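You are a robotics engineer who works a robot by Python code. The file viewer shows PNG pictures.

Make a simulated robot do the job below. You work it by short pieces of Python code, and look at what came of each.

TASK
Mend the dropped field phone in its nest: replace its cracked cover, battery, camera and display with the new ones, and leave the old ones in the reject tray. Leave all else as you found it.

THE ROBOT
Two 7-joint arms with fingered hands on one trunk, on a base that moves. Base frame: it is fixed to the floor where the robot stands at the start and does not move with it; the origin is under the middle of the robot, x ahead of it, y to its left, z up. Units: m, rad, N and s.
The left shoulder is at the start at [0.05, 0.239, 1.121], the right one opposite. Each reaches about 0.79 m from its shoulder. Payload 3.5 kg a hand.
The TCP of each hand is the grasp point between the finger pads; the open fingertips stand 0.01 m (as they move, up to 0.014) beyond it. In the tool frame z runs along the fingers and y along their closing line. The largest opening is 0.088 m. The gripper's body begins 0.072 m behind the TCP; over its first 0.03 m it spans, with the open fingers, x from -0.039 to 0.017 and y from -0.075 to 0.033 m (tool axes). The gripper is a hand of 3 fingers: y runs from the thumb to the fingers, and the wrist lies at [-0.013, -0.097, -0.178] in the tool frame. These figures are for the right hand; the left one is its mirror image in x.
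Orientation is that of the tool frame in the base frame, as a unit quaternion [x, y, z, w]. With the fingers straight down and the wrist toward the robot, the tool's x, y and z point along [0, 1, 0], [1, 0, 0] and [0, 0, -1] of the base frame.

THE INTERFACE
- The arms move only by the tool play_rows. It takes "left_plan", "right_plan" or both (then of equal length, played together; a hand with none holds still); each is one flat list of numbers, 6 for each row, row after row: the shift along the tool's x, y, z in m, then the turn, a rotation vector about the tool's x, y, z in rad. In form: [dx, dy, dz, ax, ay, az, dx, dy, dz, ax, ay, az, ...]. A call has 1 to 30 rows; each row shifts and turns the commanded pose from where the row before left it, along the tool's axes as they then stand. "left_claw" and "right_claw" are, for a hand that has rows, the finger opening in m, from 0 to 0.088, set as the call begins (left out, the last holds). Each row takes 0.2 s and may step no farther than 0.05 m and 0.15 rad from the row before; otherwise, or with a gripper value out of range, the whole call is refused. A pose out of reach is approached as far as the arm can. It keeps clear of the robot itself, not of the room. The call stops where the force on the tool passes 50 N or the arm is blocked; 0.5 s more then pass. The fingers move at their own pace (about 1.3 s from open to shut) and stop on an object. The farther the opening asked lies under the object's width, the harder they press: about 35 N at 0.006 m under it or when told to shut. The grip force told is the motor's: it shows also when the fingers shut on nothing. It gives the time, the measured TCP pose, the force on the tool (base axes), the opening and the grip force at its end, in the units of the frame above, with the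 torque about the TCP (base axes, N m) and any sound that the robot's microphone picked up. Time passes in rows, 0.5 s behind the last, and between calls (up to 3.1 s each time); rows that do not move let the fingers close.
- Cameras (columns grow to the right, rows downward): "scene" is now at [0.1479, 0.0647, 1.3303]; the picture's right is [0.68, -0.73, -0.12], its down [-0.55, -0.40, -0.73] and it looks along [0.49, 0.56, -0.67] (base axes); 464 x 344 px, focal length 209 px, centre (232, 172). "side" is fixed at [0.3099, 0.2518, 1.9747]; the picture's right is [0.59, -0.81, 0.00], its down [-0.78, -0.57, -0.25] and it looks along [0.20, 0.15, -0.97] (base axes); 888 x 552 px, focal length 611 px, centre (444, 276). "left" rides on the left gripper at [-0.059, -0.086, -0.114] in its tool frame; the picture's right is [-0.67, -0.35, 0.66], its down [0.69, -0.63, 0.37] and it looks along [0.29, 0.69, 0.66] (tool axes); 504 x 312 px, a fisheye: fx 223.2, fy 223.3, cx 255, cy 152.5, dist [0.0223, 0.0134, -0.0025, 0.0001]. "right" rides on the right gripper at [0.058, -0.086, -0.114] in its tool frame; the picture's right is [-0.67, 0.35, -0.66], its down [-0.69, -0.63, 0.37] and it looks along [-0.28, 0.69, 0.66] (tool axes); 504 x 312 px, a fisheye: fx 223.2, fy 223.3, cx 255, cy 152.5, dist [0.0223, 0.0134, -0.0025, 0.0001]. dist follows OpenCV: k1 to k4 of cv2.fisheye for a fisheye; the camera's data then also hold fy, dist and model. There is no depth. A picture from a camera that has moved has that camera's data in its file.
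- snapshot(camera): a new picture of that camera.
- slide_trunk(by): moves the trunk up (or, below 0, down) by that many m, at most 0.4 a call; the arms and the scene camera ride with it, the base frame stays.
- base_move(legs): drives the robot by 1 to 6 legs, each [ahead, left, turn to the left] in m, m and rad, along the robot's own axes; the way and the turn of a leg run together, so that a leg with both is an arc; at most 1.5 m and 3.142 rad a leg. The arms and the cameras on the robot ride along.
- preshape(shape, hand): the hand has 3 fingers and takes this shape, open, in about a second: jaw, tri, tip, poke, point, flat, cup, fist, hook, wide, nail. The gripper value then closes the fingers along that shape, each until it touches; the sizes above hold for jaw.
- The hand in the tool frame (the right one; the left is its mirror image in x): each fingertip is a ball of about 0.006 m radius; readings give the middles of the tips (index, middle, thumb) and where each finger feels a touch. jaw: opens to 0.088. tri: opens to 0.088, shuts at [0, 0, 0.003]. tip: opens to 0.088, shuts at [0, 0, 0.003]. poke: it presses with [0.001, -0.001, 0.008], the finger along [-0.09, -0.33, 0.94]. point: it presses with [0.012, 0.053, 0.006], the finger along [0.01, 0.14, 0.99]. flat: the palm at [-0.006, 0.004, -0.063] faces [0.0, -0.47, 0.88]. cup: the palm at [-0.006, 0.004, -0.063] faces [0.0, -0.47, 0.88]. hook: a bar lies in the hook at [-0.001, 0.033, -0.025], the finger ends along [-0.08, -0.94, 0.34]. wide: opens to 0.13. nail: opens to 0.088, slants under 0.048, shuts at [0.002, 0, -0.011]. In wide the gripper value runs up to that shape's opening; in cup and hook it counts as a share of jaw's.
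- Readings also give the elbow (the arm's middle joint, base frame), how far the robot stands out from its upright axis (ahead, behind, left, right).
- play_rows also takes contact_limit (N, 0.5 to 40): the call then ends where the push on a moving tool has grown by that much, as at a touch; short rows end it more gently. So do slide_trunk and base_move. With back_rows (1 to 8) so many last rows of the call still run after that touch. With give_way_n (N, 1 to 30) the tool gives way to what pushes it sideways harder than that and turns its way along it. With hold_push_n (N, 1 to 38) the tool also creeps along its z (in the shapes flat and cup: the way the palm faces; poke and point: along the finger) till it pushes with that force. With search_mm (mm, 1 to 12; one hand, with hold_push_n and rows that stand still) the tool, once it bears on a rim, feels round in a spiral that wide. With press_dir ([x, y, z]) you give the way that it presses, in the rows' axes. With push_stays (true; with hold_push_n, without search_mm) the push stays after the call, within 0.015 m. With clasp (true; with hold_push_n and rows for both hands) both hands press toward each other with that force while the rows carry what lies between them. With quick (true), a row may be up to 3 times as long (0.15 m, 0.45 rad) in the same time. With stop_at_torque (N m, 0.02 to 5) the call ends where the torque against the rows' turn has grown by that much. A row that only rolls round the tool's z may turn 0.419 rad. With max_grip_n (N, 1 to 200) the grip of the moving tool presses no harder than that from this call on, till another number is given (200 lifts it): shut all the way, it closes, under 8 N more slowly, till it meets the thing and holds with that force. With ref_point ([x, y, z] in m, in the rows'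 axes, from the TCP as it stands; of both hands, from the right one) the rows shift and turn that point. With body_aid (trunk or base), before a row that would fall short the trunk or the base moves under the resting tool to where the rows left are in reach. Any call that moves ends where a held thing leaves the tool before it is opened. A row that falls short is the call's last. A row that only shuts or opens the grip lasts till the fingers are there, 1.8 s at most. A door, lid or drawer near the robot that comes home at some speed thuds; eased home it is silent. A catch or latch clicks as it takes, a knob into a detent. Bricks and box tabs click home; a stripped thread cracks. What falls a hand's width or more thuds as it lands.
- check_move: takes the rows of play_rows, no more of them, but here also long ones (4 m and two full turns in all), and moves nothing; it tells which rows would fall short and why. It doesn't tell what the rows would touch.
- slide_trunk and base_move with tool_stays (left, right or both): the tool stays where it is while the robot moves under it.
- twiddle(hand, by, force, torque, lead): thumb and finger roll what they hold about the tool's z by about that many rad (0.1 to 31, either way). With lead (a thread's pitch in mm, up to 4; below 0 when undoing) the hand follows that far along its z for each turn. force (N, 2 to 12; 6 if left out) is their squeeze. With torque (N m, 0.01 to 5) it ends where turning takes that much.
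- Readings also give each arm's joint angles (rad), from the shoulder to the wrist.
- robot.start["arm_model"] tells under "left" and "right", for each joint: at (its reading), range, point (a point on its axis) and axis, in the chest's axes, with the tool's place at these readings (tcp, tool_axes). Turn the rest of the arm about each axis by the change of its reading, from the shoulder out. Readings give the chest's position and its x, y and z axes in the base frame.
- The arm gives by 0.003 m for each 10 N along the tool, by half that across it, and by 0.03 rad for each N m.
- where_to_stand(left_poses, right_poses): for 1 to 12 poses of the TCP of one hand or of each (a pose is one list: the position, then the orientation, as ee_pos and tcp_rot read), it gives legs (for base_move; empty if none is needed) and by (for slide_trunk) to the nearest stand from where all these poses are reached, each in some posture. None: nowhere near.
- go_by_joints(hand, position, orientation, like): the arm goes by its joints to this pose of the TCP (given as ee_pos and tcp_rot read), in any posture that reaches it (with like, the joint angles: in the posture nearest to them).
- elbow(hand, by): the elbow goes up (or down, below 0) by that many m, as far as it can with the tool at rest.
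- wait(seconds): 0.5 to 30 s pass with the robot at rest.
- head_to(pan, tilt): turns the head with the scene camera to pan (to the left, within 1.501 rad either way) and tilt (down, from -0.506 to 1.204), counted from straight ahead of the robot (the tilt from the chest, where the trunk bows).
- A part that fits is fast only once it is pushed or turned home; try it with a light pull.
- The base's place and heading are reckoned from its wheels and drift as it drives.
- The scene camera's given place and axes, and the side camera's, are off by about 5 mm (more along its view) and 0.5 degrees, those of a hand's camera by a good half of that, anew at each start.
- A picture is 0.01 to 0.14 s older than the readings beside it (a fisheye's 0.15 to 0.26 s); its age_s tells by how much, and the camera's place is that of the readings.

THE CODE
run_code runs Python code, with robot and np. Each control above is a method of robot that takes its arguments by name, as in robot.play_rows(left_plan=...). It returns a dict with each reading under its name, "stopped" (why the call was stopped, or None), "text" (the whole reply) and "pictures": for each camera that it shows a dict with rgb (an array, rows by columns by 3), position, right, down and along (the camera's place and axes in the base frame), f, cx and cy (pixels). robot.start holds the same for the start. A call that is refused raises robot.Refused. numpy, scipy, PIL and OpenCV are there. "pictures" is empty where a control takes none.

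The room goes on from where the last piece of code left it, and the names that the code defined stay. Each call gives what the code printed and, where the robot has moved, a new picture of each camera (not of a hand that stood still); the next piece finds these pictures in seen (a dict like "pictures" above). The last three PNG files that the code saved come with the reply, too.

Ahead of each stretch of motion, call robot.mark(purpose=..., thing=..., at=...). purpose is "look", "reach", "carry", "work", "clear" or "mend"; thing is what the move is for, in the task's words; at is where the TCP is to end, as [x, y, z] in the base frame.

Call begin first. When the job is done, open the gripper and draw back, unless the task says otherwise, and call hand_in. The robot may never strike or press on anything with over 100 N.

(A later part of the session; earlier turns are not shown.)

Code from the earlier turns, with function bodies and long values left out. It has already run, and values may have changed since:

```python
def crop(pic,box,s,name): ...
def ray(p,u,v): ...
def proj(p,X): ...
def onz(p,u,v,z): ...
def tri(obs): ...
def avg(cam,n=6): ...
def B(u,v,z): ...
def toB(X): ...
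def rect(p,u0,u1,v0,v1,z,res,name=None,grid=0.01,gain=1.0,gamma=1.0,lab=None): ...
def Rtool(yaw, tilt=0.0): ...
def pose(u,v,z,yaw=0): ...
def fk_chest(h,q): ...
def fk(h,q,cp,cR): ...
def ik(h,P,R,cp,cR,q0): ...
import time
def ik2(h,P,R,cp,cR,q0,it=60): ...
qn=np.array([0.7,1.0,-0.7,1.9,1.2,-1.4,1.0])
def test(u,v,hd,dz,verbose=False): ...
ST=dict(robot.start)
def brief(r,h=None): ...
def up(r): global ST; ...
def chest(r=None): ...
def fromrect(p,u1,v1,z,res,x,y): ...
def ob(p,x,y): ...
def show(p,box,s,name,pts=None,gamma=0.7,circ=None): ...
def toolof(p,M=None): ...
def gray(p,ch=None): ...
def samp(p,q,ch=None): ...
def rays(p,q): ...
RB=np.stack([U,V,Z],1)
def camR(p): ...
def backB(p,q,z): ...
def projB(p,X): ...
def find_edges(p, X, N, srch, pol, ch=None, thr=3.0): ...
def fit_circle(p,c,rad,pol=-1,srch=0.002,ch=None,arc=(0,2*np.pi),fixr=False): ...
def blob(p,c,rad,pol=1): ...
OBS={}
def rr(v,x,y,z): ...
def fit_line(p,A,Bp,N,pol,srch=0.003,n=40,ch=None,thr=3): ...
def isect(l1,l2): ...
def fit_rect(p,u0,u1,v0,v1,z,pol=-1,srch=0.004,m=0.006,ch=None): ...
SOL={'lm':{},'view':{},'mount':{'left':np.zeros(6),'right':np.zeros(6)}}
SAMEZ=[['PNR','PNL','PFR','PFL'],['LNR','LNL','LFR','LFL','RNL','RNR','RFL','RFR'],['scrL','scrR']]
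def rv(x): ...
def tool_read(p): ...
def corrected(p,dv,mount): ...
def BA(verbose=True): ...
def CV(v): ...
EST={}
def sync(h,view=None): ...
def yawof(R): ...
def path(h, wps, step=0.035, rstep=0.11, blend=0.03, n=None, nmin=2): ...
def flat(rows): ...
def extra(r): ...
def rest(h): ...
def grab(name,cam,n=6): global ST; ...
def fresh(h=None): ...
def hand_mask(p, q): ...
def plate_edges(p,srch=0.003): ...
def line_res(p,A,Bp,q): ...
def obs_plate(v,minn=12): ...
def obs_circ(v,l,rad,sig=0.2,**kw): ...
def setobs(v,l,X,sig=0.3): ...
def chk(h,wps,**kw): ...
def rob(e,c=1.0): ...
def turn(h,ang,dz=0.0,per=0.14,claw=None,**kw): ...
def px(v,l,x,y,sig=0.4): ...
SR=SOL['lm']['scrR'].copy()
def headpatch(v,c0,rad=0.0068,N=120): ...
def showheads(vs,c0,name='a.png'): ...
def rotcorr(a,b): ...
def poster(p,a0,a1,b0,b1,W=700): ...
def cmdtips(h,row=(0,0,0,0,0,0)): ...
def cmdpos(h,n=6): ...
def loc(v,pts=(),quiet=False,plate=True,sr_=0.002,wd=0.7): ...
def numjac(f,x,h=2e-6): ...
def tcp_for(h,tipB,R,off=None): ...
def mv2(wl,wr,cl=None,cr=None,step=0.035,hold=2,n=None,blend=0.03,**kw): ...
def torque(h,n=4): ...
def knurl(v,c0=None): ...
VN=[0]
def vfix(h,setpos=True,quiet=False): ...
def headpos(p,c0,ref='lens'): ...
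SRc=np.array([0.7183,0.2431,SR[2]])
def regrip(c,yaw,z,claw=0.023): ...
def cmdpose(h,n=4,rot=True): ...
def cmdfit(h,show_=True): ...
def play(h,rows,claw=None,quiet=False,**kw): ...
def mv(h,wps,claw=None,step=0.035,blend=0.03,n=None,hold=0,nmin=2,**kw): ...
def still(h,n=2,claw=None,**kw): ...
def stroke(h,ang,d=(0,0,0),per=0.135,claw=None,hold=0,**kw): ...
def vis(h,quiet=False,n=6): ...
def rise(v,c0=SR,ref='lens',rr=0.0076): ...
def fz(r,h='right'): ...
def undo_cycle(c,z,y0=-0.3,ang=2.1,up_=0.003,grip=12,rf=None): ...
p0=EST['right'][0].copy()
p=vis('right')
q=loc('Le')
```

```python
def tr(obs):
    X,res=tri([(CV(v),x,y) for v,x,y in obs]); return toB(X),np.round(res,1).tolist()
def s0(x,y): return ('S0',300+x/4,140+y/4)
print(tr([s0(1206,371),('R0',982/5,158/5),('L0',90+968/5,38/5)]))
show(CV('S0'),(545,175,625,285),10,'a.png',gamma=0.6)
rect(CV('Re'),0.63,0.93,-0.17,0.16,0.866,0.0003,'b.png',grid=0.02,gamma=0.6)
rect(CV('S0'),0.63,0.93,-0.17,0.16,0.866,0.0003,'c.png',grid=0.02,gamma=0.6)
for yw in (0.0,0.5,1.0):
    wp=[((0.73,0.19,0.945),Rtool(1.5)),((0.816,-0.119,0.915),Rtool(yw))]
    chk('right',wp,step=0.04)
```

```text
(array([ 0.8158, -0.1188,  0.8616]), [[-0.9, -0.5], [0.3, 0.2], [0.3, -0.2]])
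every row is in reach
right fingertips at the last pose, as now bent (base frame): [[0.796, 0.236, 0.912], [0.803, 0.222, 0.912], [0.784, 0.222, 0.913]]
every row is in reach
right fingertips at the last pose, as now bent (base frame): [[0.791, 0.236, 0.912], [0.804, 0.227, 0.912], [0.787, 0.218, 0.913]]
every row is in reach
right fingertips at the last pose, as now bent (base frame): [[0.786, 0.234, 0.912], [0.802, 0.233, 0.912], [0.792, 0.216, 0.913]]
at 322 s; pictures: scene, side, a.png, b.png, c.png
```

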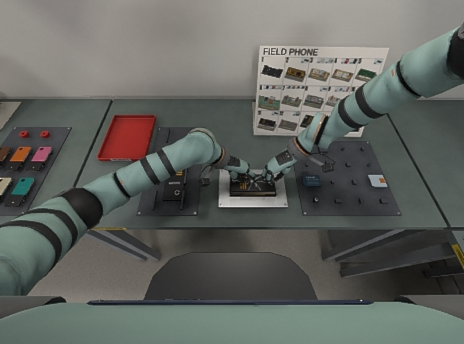

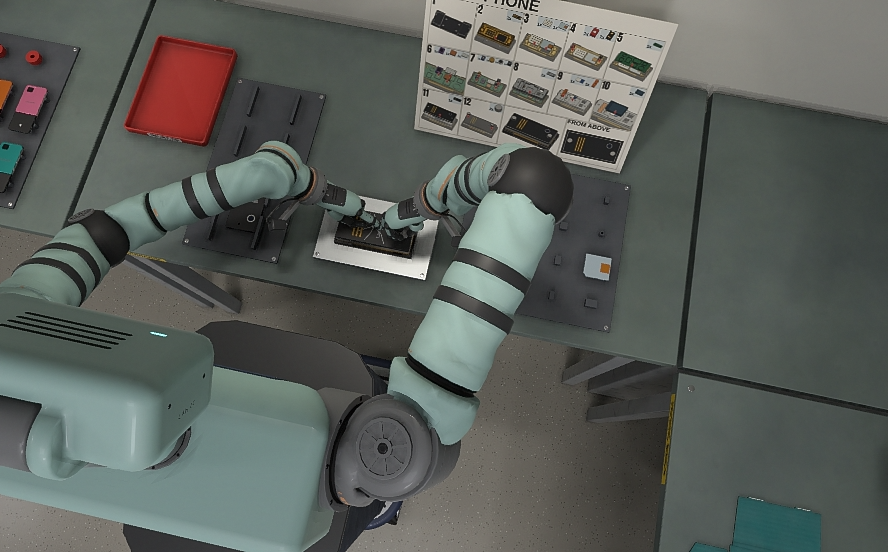

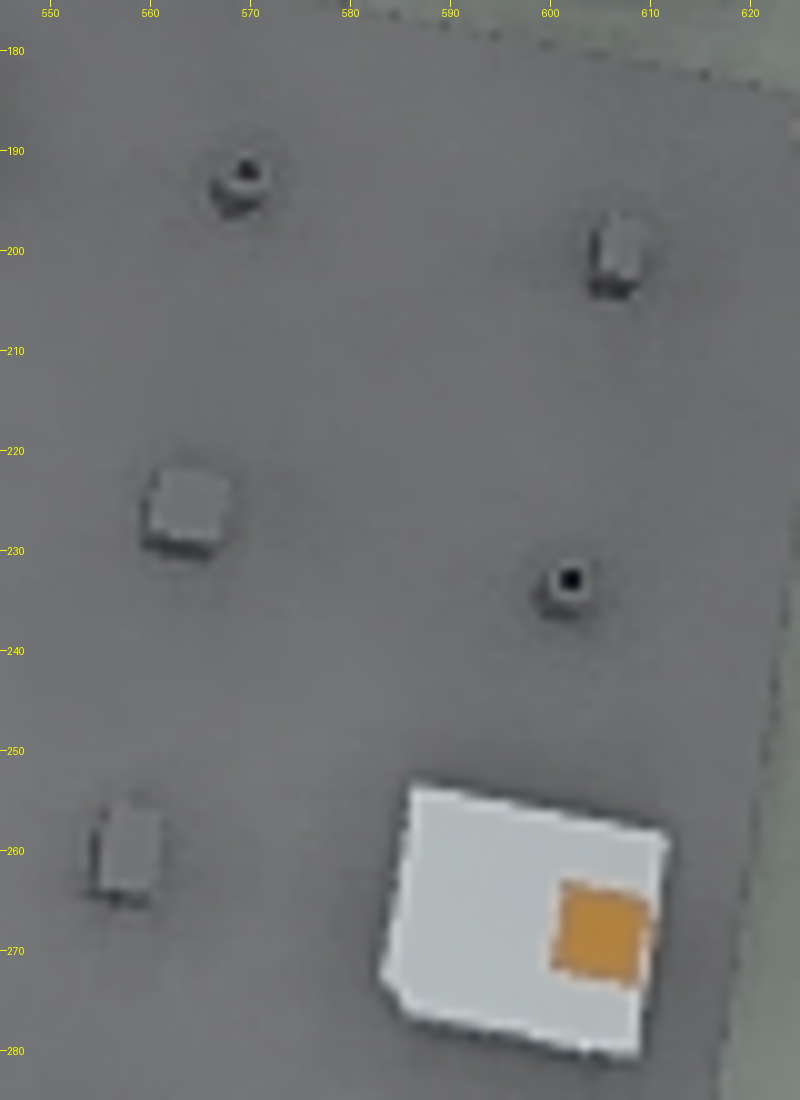

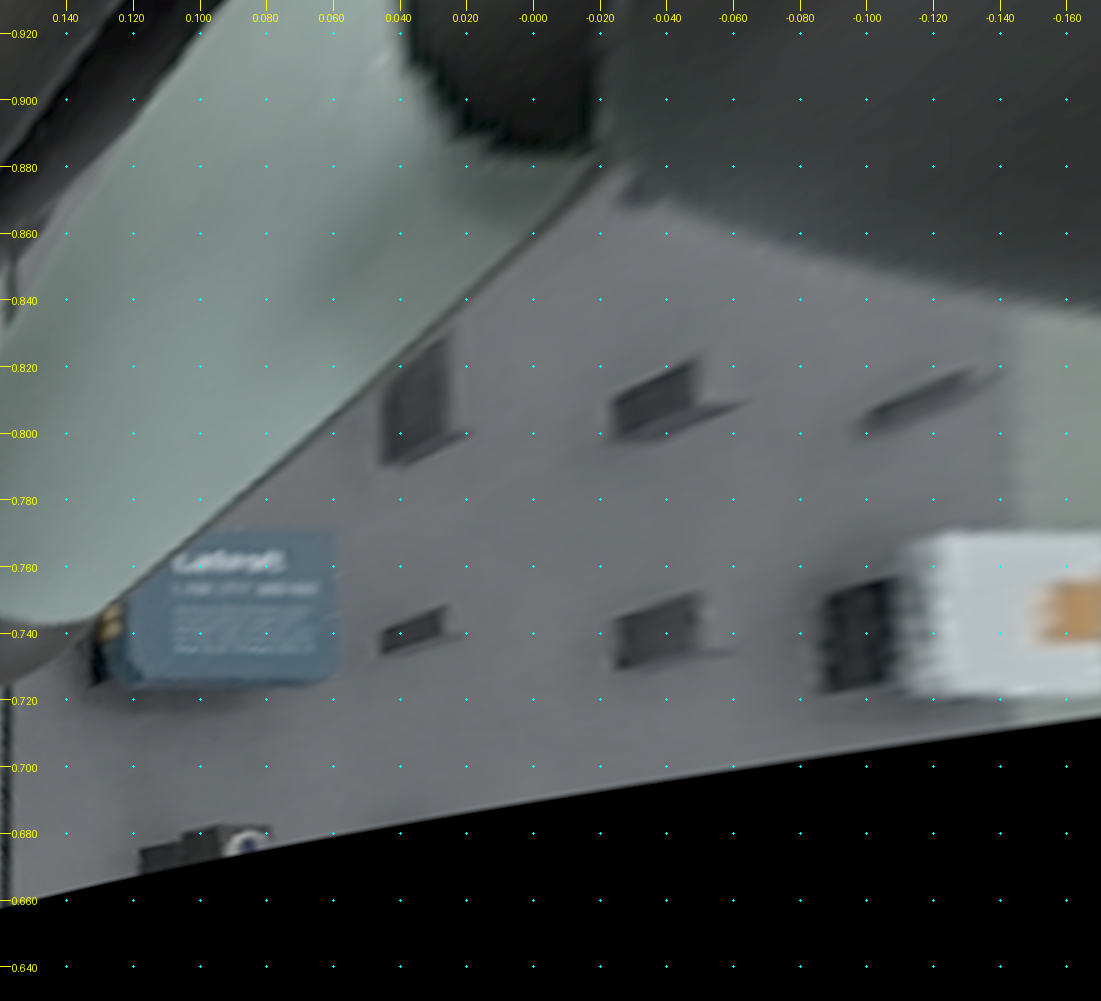

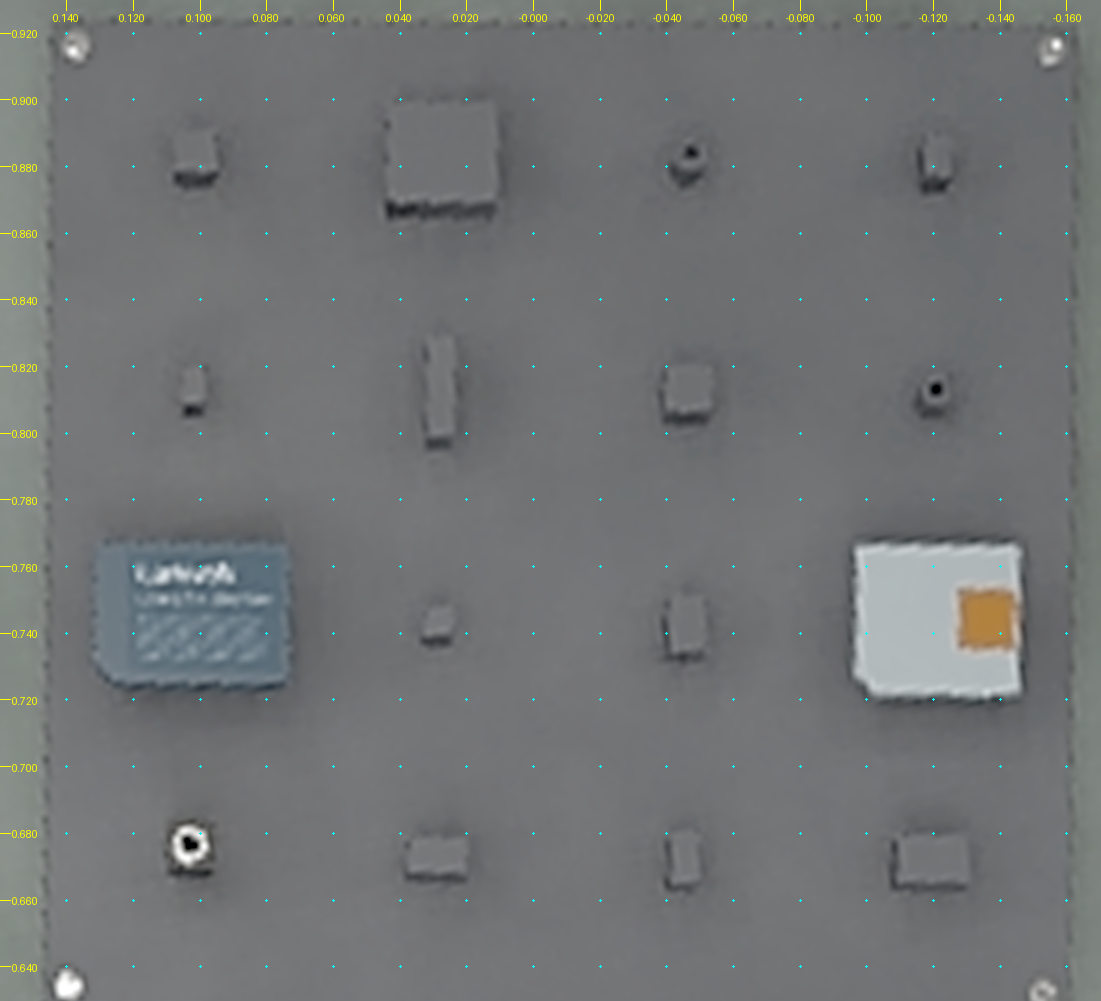

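```python
def mv2(wl,wr,cl=None,cr=None,step=0.035,hold=2,n=None,blend=0.03,check=False,**kw):
    if not isinstance(wl,list): wl=[wl]
    if not isinstance(wr,list): wr=[wr]
    a,ea=path('left',wl,step=step,blend=blend); b,eb=path('right',wr,step=step,blend=blend); n=n or max(len(a),len(b))
    a,ea=path('left',wl,step=step,blend=blend,n=n); b,eb=path('right',wr,step=step,blend=blend,n=n)
    z=np.zeros((hold,6)); args=dict(left_plan=flat(np.vstack([a,z])),right_plan=flat(np.vstack([b,z])))
    if check: print(robot.check_move(**args)['text']); return
    if cl is not None: args['left_claw']=cl
    if cr is not None: args['right_claw']=cr
    r=up(robot.play_rows(**args,**kw)); brief(r)
    for l in r['text'].split('\n'):
        if l.startswith(('left_touch','right_touch')) or not l.startswith(('time_s','left','right','trunk travel','robot x','stands out','chest','head pan')): print('  >',l)
    if r['stopped']: cmdfit('left'); cmdfit('right')
    else: EST['left']=ea; EST['right']=eb
    return r
cmdfit('left'); cmdfit('right')
pl=EST['left'][0]
wl=[(pl+[0,0.005,0.045],None),((0.74,0.585,0.955),Rtool(-1.5))]
wr=[((0.725,0.21,0.94),Rtool(1.65)),((0.805,-0.09,0.925),Rtool(0.5)),((0.813,-0.1208,0.903),Rtool(0.3))]
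mv2(wl,wr,check=True,step=0.04)
r=mv2(wl,wr,step=0.04,hold=3); print(r['right_joint angles'],r['left_joint angles'])
cmdfit('left'); cmdfit('right')
Pa=grab('Pa','right'); Lf=grab('Lf','left')
p=CV('Pa'); print(toB(p['tp']))
show(p,(170,130,300,260),8,'a.png',pts=[B(0.813,-0.1208,0.866)],gamma=0.45)
show(CV('Lf'),(220,60,440,312),4.5,'b.png',gamma=0.55)
```

```text
cmd left [0.7314 0.3493 0.8916] yaw -1.4473 z [ 0.0024  0.0002 -1.    ] rms 0.28
 cmd right [0.7176 0.243  0.9234] yaw 1.8025 z [-0.0006  0.0002 -1.    ] rms 0.26
every row is in reach
left fingertips at the last pose, as now bent (base frame): [[0.45, 0.786, 0.955], [0.439, 0.846, 1.003], [0.434, 0.807, 0.977]]
right fingertips at the last pose, as now bent (base frame): [[0.791, 0.234, 0.9], [0.802, 0.223, 0.9], [0.783, 0.217, 0.901]]
t=326.2 stop=None
 left B=[0.7391 0.5847 0.9548] w=0.0001 gf=0.0 F=[-0.  -0.1 -1.2] T=[-0.03  0.01  0.03]
 right B=[ 0.8149 -0.1209  0.9048] w=0.0068 gf=12.0 F=[-0.3  1.1  0.6] T=[ 0.02  0.02 -0.02]
  > right_touch: [[0.0045, 0.0063, 0.0026], [-0.0048, 0.0058, 0.0037], [0.0, -0.0064, 0.0023]]
[1.276, 1.234, -2.246, 1.18, 0.449, 0.349, 1.265] [0.522, 0.955, -0.648, 1.737, 1.953, -1.367, -0.562]
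 cmd left [0.7397 0.585  0.9547] yaw -1.4996 z [ 0.0003 -0.0002 -1.    ] rms 0.23
 cmd right [ 0.813  -0.1206  0.9026] yaw 0.3005 z [ 0.0005  0.0005 -1.    ] rms 0.24
[ 0.8146 -0.1203  0.9045]
at 326 s; pictures: scene, right, left, side, a.png, b.png
```

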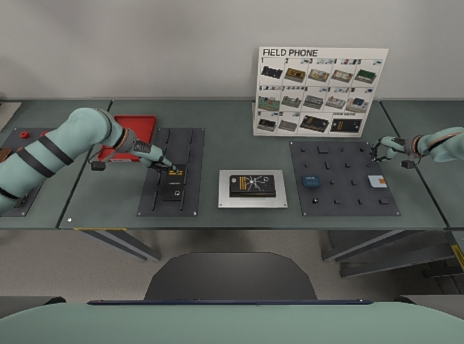

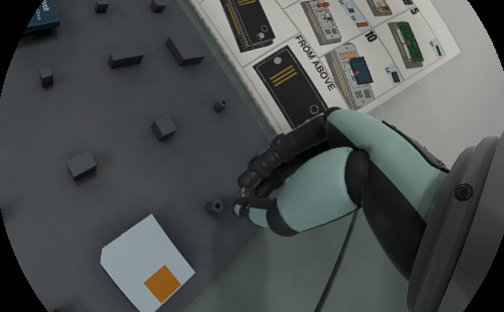

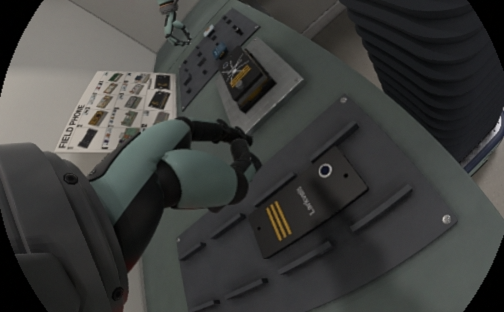

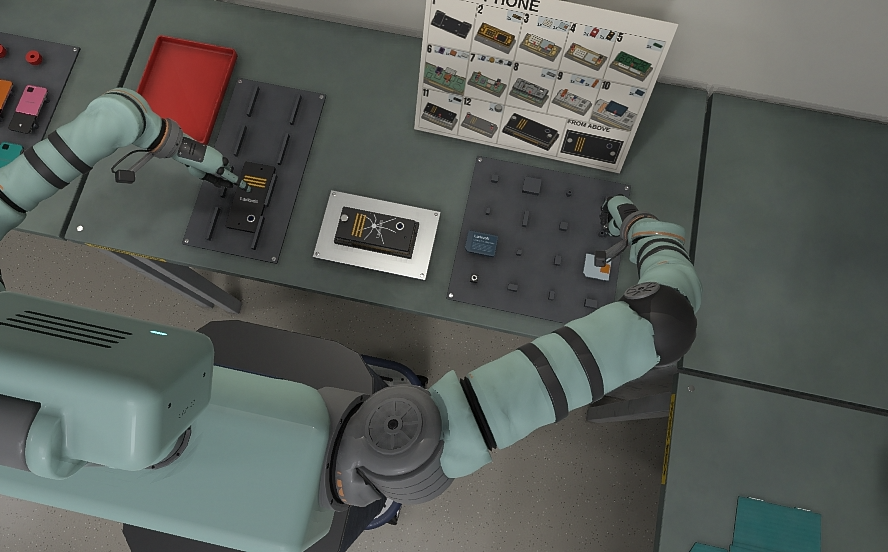

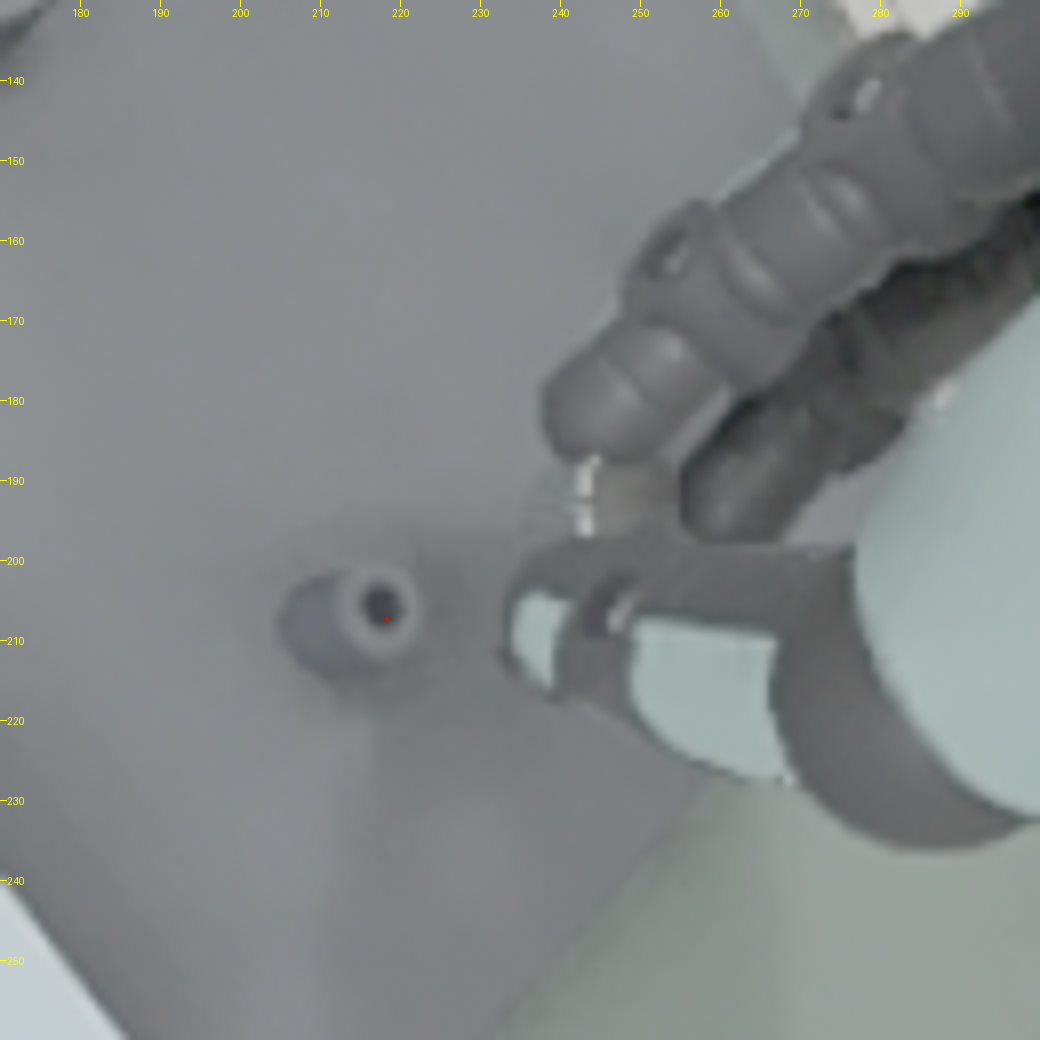

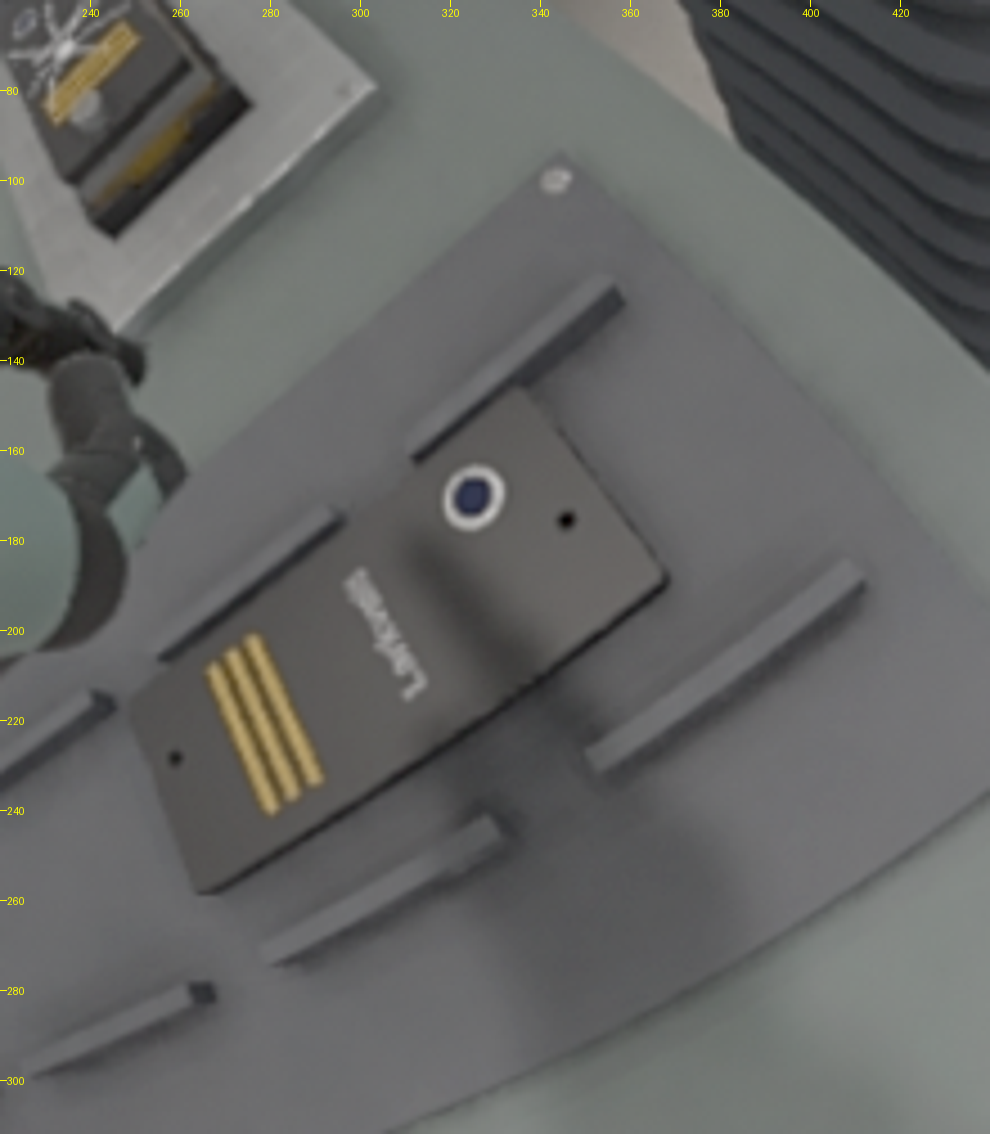

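```python
p=CV('Pa')
c=blob(p,backB(p,np.array([217.6,205.8]),0.865),0.004,pol=-1); setobs('Pa','h1',c,0.2); print(OBS[('Pa','h1')])
c=blob(p,backB(p,np.array([222,103.5]),0.865),0.004,pol=-1); setobs('Pa','h2',c,0.4); print(OBS[('Pa','h2')])
s=CV('S0')
for l,xy in (('h1',(602.2,232.9)),('h2',(569.8,192))):
    c=blob(s,backB(s,np.array(xy),0.865),0.004,pol=-1); setobs('S0',l,c,0.25)
cs=fit_rect(p,0.722,0.767,-0.146,-0.096,0.872,srch=0.006,m=0.008); print(cs)
for k in ('FR','FL'): setobs('Pa','D'+k,cs[k],0.3)
cs=fit_rect(s,0.721,0.766,-0.146,-0.096,0.872,srch=0.004,m=0.008); print(cs)
for k in ('FR','FL','NR'): setobs('S0','D'+k,cs[k],0.3)
r0=CV('R0'); show(p,(90,200,210,312),9,'a.png',gamma=0.7)
OBS.pop(('S0','DNR'))
# the phone shifts in its nest, so its marks are kept only for the first views
for key in list(OBS):
    if key[0] in('R6','R9','Ra') and key[1] in('scrL','lens','crack','e1','e2','scrR2'): OBS[key]=(OBS[key][0],1.0)
SAMEZ+= [['h1','h2'],['DFR','DFL']]
q=CV('Lf')
for l,xy in (('LNR',(343.5,100)),('LNL',(447,219)),('LFR',(179,241))):
    setobs('Lf',l,blob(q,backB(q,np.array(xy),0.8555),0.0065),0.35)
loc('Lf'); px('Lf','PNL',303.5,79,0.6)
obs_plate('Le'); obs_plate('Rv21'); obs_plate('Rv14')
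for k in (('Le','PFR'),('Le','PFL'),('Rv21','PFL'),('Rv21','PFR'),('Rv14','PFL'),('Rv14','PFR')): OBS.pop(k,None)
t=time.time(); BA(); print(time.time()-t)
```

```text
(array([217.7556, 205.8172]), 0.2)
(array([223.8208, 102.6806]), 0.4)
{'N': (np.float64(0.03), 35), 'F': (np.float64(0.03), 40), 'R': (np.float64(0.04), 40), 'L': (np.float64(0.05), 40)}
{'NR': array([ 0.7191, -0.143 ,  0.872 ]), 'NL': array([ 0.7194, -0.0946,  0.872 ]), 'FR': array([ 0.7634, -0.1431,  0.872 ]), 'FL': array([ 0.7637, -0.0946,  0.872 ])}
{'N': (np.float64(0.22), 40), 'F': (np.float64(0.31), 40), 'R': (np.float64(0.21), 40), 'L': (np.float64(0.19), 40)}
{'NR': array([ 0.7192, -0.1449,  0.872 ]), 'NL': array([ 0.7198, -0.0956,  0.872 ]), 'FR': array([ 0.7638, -0.1442,  0.872 ]), 'FL': array([ 0.7646, -0.0963,  0.872 ])}
Lf n [50, 32, 22, 44] res [0.01, -0.08, 0.29, -0.05] dv [-0.19 -1.34  1.27] [ 0.7 -1.3 -1.2] TCP [0.7385 0.583  0.9558] yaw -1.4973 z [-0.0032  0.0061 -1.0001]
C1 dv [ 4.  -0.  -4.3] [-5.4 -0.5  0.1] rms 0.23 worst RNL 0.77
L1 dv [-0.1 -0.3 -0.1] [-0.3  0.5  0.2] rms 0.13 worst LNR 0.27
La dv [-0.2  0.3 -0.1] [0.2 0.  0. ] rms 0.08 worst PNR 0.16
Le dv [ 0.1 -0.1  0.1] [-0.  -0.  -0.2] rms 0.08 worst PNR 0.15
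Lf dv [ 0.2 -0.2  0.3] [-0.2 -0.5 -0.2] rms 0.12 worst LFR 0.24
Pa dv [ 0.2 -0.4  0.2] [-0.1  0.1 -0.2] rms 0.17 worst DFR 0.36
R1 dv [-0.1 -0.4  0.4] [-0.4  0.1  0.6] rms 0.13 worst scrR 0.33
R2 dv [ 0.9  0.2 -1.1] [-0.  -0.1  0.4] rms 0.17 worst e2 0.49
   tip [-0.2  0.3]
   tip [1.4 2.6]
R3 dv [-0.3  0.1  0.1] [-0.   0.3  0.5] rms 0.18 worst e2 0.42
   tip [-0.4  1.4]
R4 dv [0.4 0.3 0.1] [ 0.4 -0.5 -0.4] rms 0.11 worst e2 0.24
R6 dv [-0.1  0.3 -0.4] [-0.2  0.2  0.6] rms 0.38 worst e2 0.92
R9 dv [-0.8  0.2  0.1] [ 0.2 -0.1 -0.7] rms 0.32 worst lens 0.7
Ra dv [-0.   0.   0.3] [ 0.3 -0.1 -0.1] rms 0.14 worst PFL 0.26
   tip [-0.   0.2]
   tip [-0.   0.1]
Rv14 dv [-0.   0.6  0.3] [ 0.   0.  -0.5] rms 0.16 worst PNL 0.23
Rv21 dv [-0.3 -0.2 -0.3] [-0.4 -0.  -0.2] rms 0.25 worst PNL 0.45
S0 dv [-4.5  0.2  2.2] [-0.9 -3.4 -7.8] rms 0.12 worst DFL 0.34
left [-3.83 -0.83 -2.46  3.81 -3.55  1.34] +- [0.71 0.84 1.02 2.9  2.13 1.73]
right [ 0.64  3.4   5.4   1.02 -1.21  0.54] +- [0.41 0.38 0.45 1.45 1.58 1.59]
DFL [ 0.7618 -0.0947  0.8792]
DFR [ 0.7617 -0.141   0.8792]
LFL [0.9937 0.6569 0.8558]
LFR [0.9928 0.4837 0.8558]
LNL [0.6398 0.6596 0.8558]
LNR [0.6387 0.4856 0.8558]
PFL [0.7953 0.4114 0.8625]
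PFR [0.7939 0.1924 0.8625]
PNL [0.6558 0.4121 0.8625]
PNR [0.6544 0.193  0.8625]
RFL [0.9208 0.1377 0.8558]
RFR [ 0.9191 -0.1565  0.8558]
RNL [0.6365 0.1397 0.8558]
RNR [ 0.6347 -0.154   0.8558]
crack [0.7294 0.3057 0.8959]
e1 [0.6979 0.2799 0.8959]
e2 [0.7249 0.2629 0.8959]
h1 [ 0.812  -0.1194  0.8685]
h2 [ 0.8827 -0.0457  0.8685]
lens [0.7387 0.2581 0.896 ]
scrL [0.7315 0.3623 0.9036]
scrR [0.7188 0.2432 0.9036]
scrR2 [0.7188 0.2432 0.9033]
stud [0.6237 0.874  0.8497]
17.261117935180664
at 326 s; pictures: a.png
```

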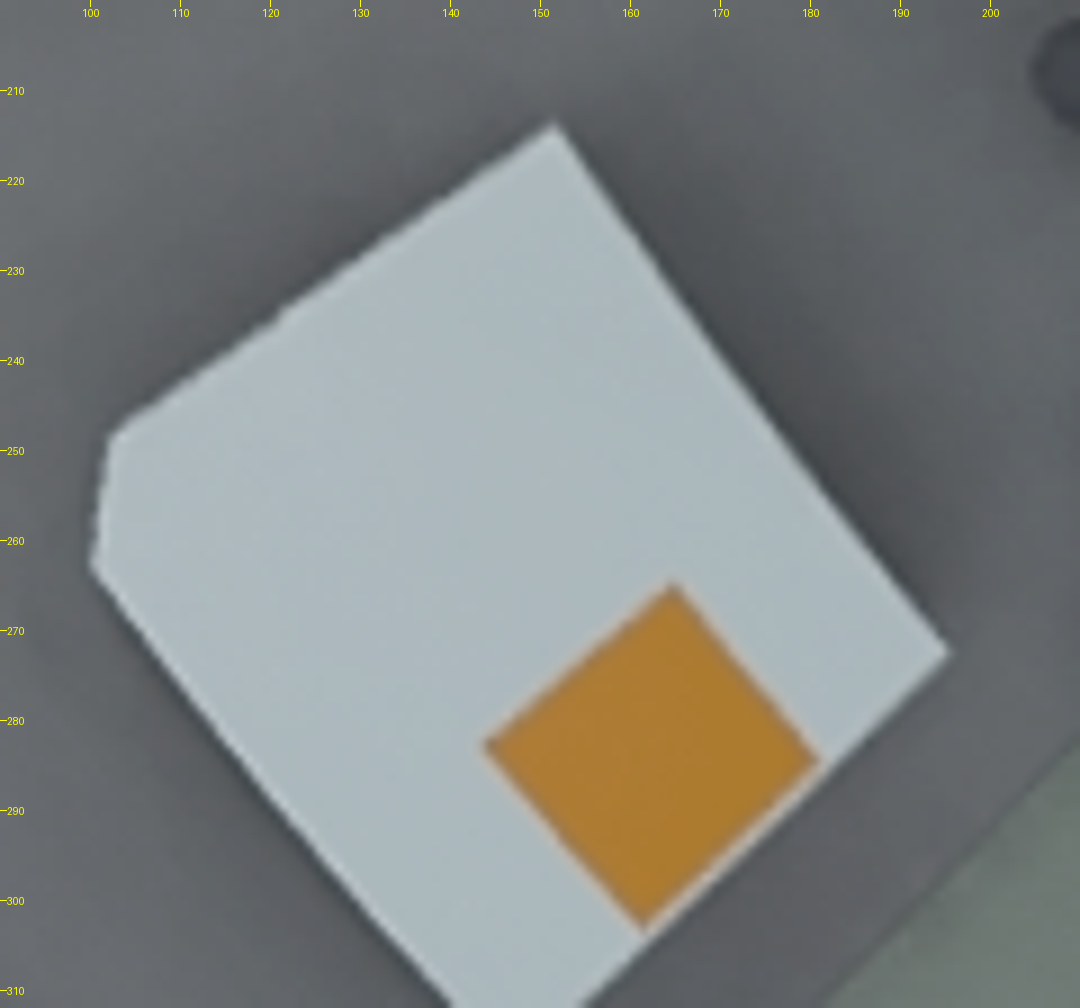

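```python
def visr(h,lms,plate=False,rad=0.004,pol=-1):
    VN[0]+=1; v=h[0].upper()+'v%d'%VN[0]; grab(v,h); p=CV(v)
    for l in lms:
        if l[0]=='D':
            pass
        else: setobs(v,l,blob(p,SOL['lm'][l],rad,pol=pol),0.3)
    return v
HX=np.array([0.0,0.0006])  # screw axis in the tool frame
R_=Rtool(0.3); H1=np.array([0.8125,-0.1195])
off=toB(R_@np.r_[HX,0])[:2]
r=mv('right',((H1[0]-off[0]-0.0008,H1[1]-off[1],0.8865),R_),n=4,hold=2)
Pb=grab('Pb','right'); p=CV('Pb'); print(toB(p['tp']))
c=blob(p,backB(p,projB(p,SOL['lm']['h1']),0.8675),0.0035,pol=-1); print(c)
show(p,(200,165,280,235),12,'a.png',pts=[RB@SOL['lm']['h1']]+[p['tp']+p['tR']@[0,0.0006,z] for z in (0.001,0.0088,0.016,0.019)],gamma=0.45)
```

```text
t=327.8 r B=[ 0.8116 -0.1187  0.8875] w=0.0062 gf=12.0 F=[-0.1  0.1 -0.5] T=[ 0.04  0.01 -0.01] meanF=[ 0.  -0.2 -0.4]
    right_touch: [[0.0054, 0.0052, 0.0033], [-0.0048, 0.0059, 0.0042], [0.0003, -0.0059, 0.0029]] tips [[0.0075, 0.0079, 0.003], [-0.0068, 0.0077, 0.0031], [-0.0001, -0.0105, 0.0028]]
[ 0.8115 -0.119   0.8872]
[ 0.8108 -0.1189  0.8675]
at 328 s; pictures: scene, right, side, a.png
```

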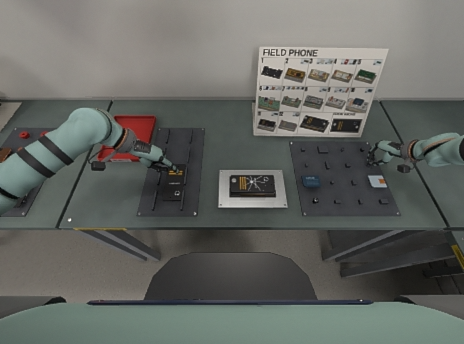

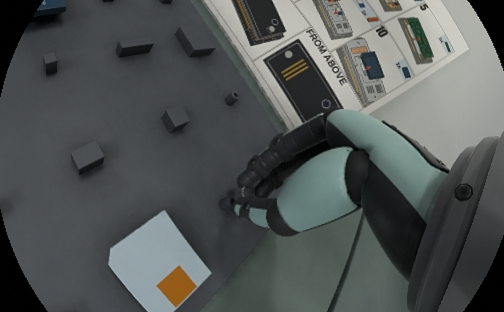

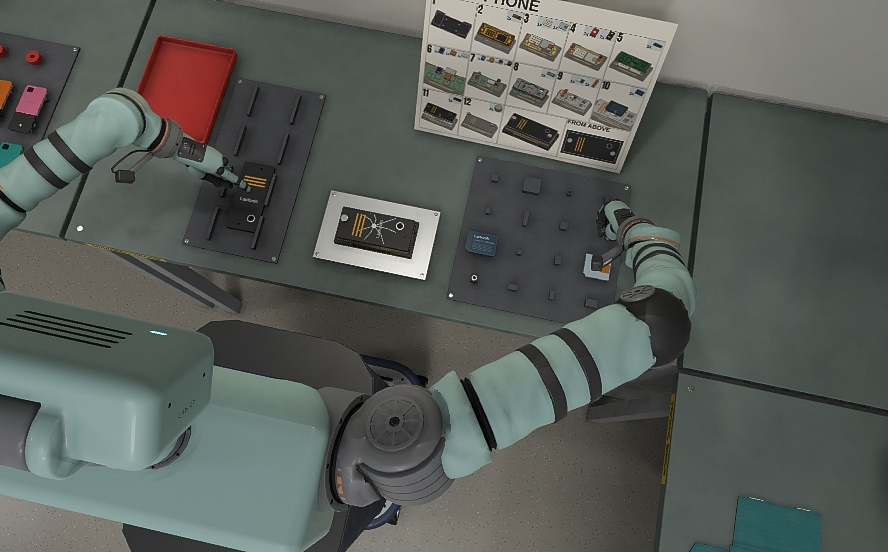

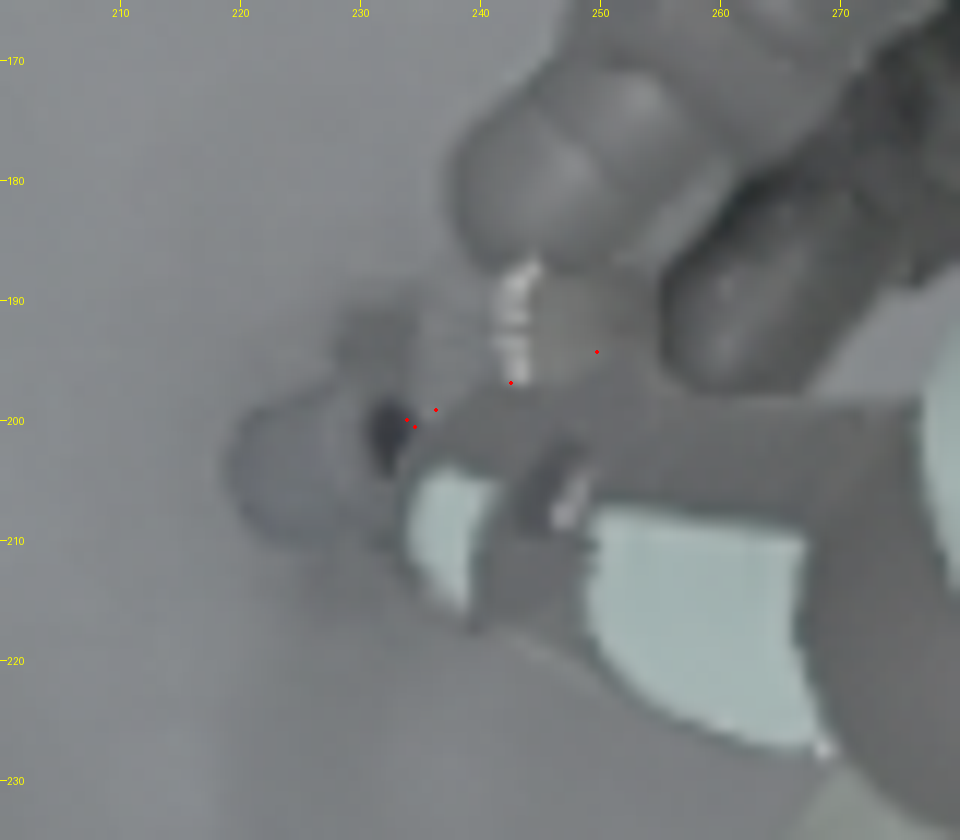

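```python
p0=EST['right'][0].copy()
r=mv('right',[(p0+[-0.0008,-0.0004,-0.002],None),(p0+[-0.0008,-0.0004,-0.0135],None)],n=7,blend=0.002,hold=1,contact_limit=2.0)
Pc=grab('Pc','right'); p=CV('Pc'); print(toB(p['tp']))
show(p,(200,165,280,235),12,'a.png',pts=[RB@SOL['lm']['h1']]+[p['tp']+p['tR']@[0,0.0006,z] for z in (0.001,0.0088,0.016,0.019)],gamma=0.45)
```

```text
t=329.6 r B=[ 0.8121 -0.122   0.8762] w=0.0061 gf=12.0 F=[-0.9  0.1  0.1] T=[0.01 0.01 0.  ]
    right_touch: [[0.0056, 0.0051, 0.0028], [-0.0042, 0.0064, 0.0054], [-0.0004, -0.006, 0.0018]] tips [[0.0084, 0.0066, 0.0026], [-0.0068, 0.0077, 0.0031], [-0.0001, -0.0105, 0.0028]]
  > stopped in row 6 (right hand): the force on the tool changed by as much as was asked; the commanded pose now lies on the row's line, as far along as the tool got
 cmd right [ 0.8103 -0.1202  0.8772] yaw 0.3002 z [-0.0001 -0.0001 -1.    ] rms 0.26
[ 0.8122 -0.1216  0.8763]
at 330 s; pictures: scene, right, side, a.png
```

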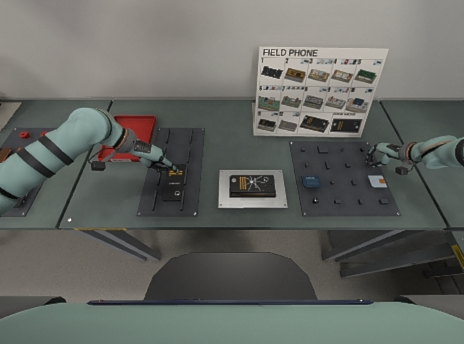

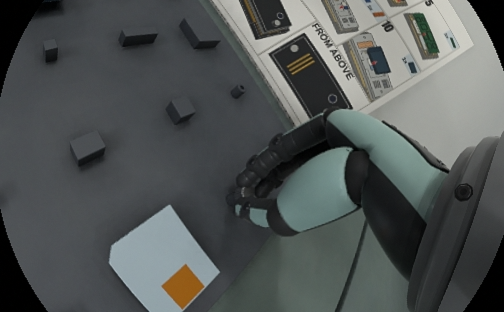

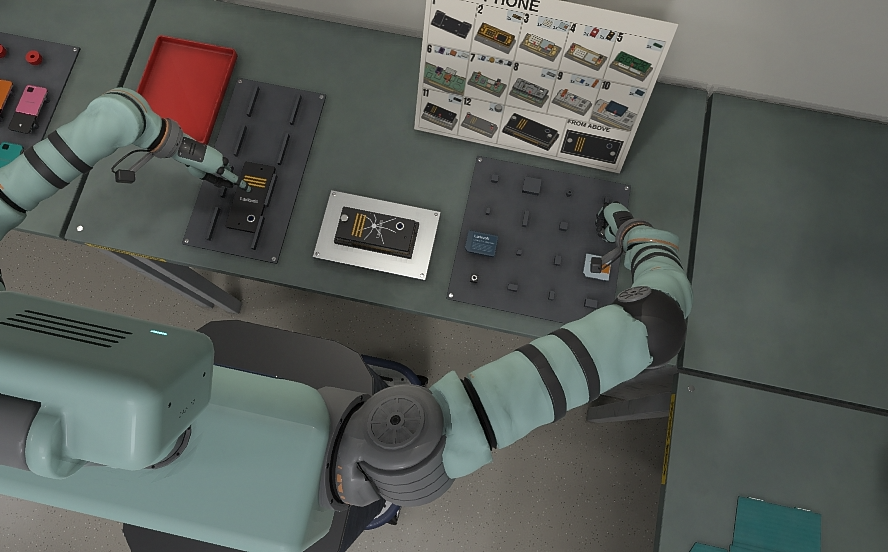

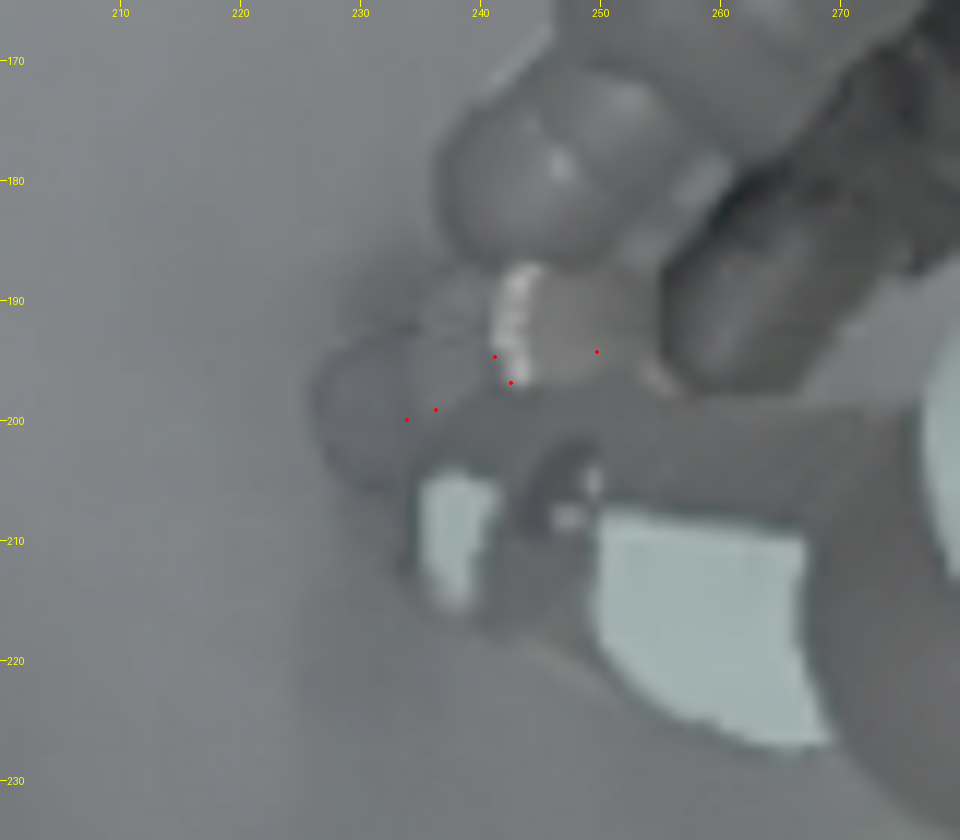

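```python
robot.mark(purpose='clear',thing='right thumb screw of the cover',at=list(B(0.805,-0.11,0.95)))
r=still('right',1,claw=0.024); cmdfit('right')
p0=EST['right'][0].copy()
r=mv('right',[(p0+[0,0,0.02],None),((0.80,-0.10,0.96),None)],step=0.03,blend=0.015,hold=1)
Pd=grab('Pd','right'); p=CV('Pd')
show(p,(110,130,280,300),6,'a.png',pts=[RB@SOL['lm']['h1'],RB@(SOL['lm']['h1']+[0,0,0.007])],gamma=0.5)
SL=SOL['lm']['scrL'].copy()
cp,cR=chest(); q0=np.array(ST['right_joint angles'])
q1,e,m,pts=ik2('right',B(SL[0],SL[1],0.96),Rtool(-0.1),cp,cR,qn,60); print(q0,q1,e,m)
def simj(h,q0,q1):
    cp,cR=chest(); sg=1 if h=='right' else -1
    for s in np.linspace(0,1,9):
        p,R,pts=fk(h,q0+(q1-q0)*s,cp,cR); print(round(s,2),toB(p),'z',np.round(toB(R[:,2]),2),'cam',np.round(toB(p+R@[0.058*sg,-0.086,-0.114]),3))
simj('right',q0,q1)
```

```text
t=330.8 r B=[ 0.81   -0.1199  0.8777] w=0.0235 gf=0.1 F=[ 0.5  0.1 -1.1] T=[-0.    0.04 -0.02] meanF=[ 0.2 -0.1  0.2]
 cmd right [ 0.8103 -0.1202  0.877 ] yaw 0.3004 z [ 0.0001 -0.0001 -1.    ] rms 0.24
t=332.1 r B=[ 0.7985 -0.0999  0.9595] w=0.0245 gf=0.1 F=[-0.2 -0.   0.8] T=[-0.01 -0.03  0.02]
[ 1.529  1.372 -2.395  1.459  0.408  0.225  1.361] [ 0.7657  0.3473 -1.0942  1.885   0.9209 -2.1334  2.1386] 9.418765739911841e-17 0.6282730701612205
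0.0 [ 0.7956 -0.1016  0.9617] z [ 0.  0. -1.] cam [ 0.696 -0.072  1.076]
0.12 [ 0.8213 -0.0376  0.9305] z [ 0.   -0.06 -1.  ] cam [ 0.722 -0.     1.042]
0.25 [0.8321 0.0339 0.9039] z [ 0.01 -0.09 -1.  ] cam [0.733 0.077 1.013]
0.38 [0.8288 0.1081 0.8854] z [ 0.02 -0.1  -0.99] cam [0.73  0.156 0.993]
0.5 [0.8143 0.18   0.878 ] z [ 0.02 -0.1  -0.99] cam [0.717 0.232 0.985]
0.62 [0.7928 0.245  0.8831] z [ 0.02 -0.09 -1.  ] cam [0.698 0.301 0.991]
0.75 [0.7691 0.299  0.9002] z [ 0.01 -0.06 -1.  ] cam [0.678 0.358 1.01 ]
0.88 [0.7476 0.3389 0.9272] z [ 0.01 -0.03 -1.  ] cam [0.662 0.402 1.039]
1.0 [0.7315 0.3623 0.96  ] z [-0.  0. -1.] cam [0.652 0.429 1.074]
at 332 s; pictures: scene, right, side, a.png
```

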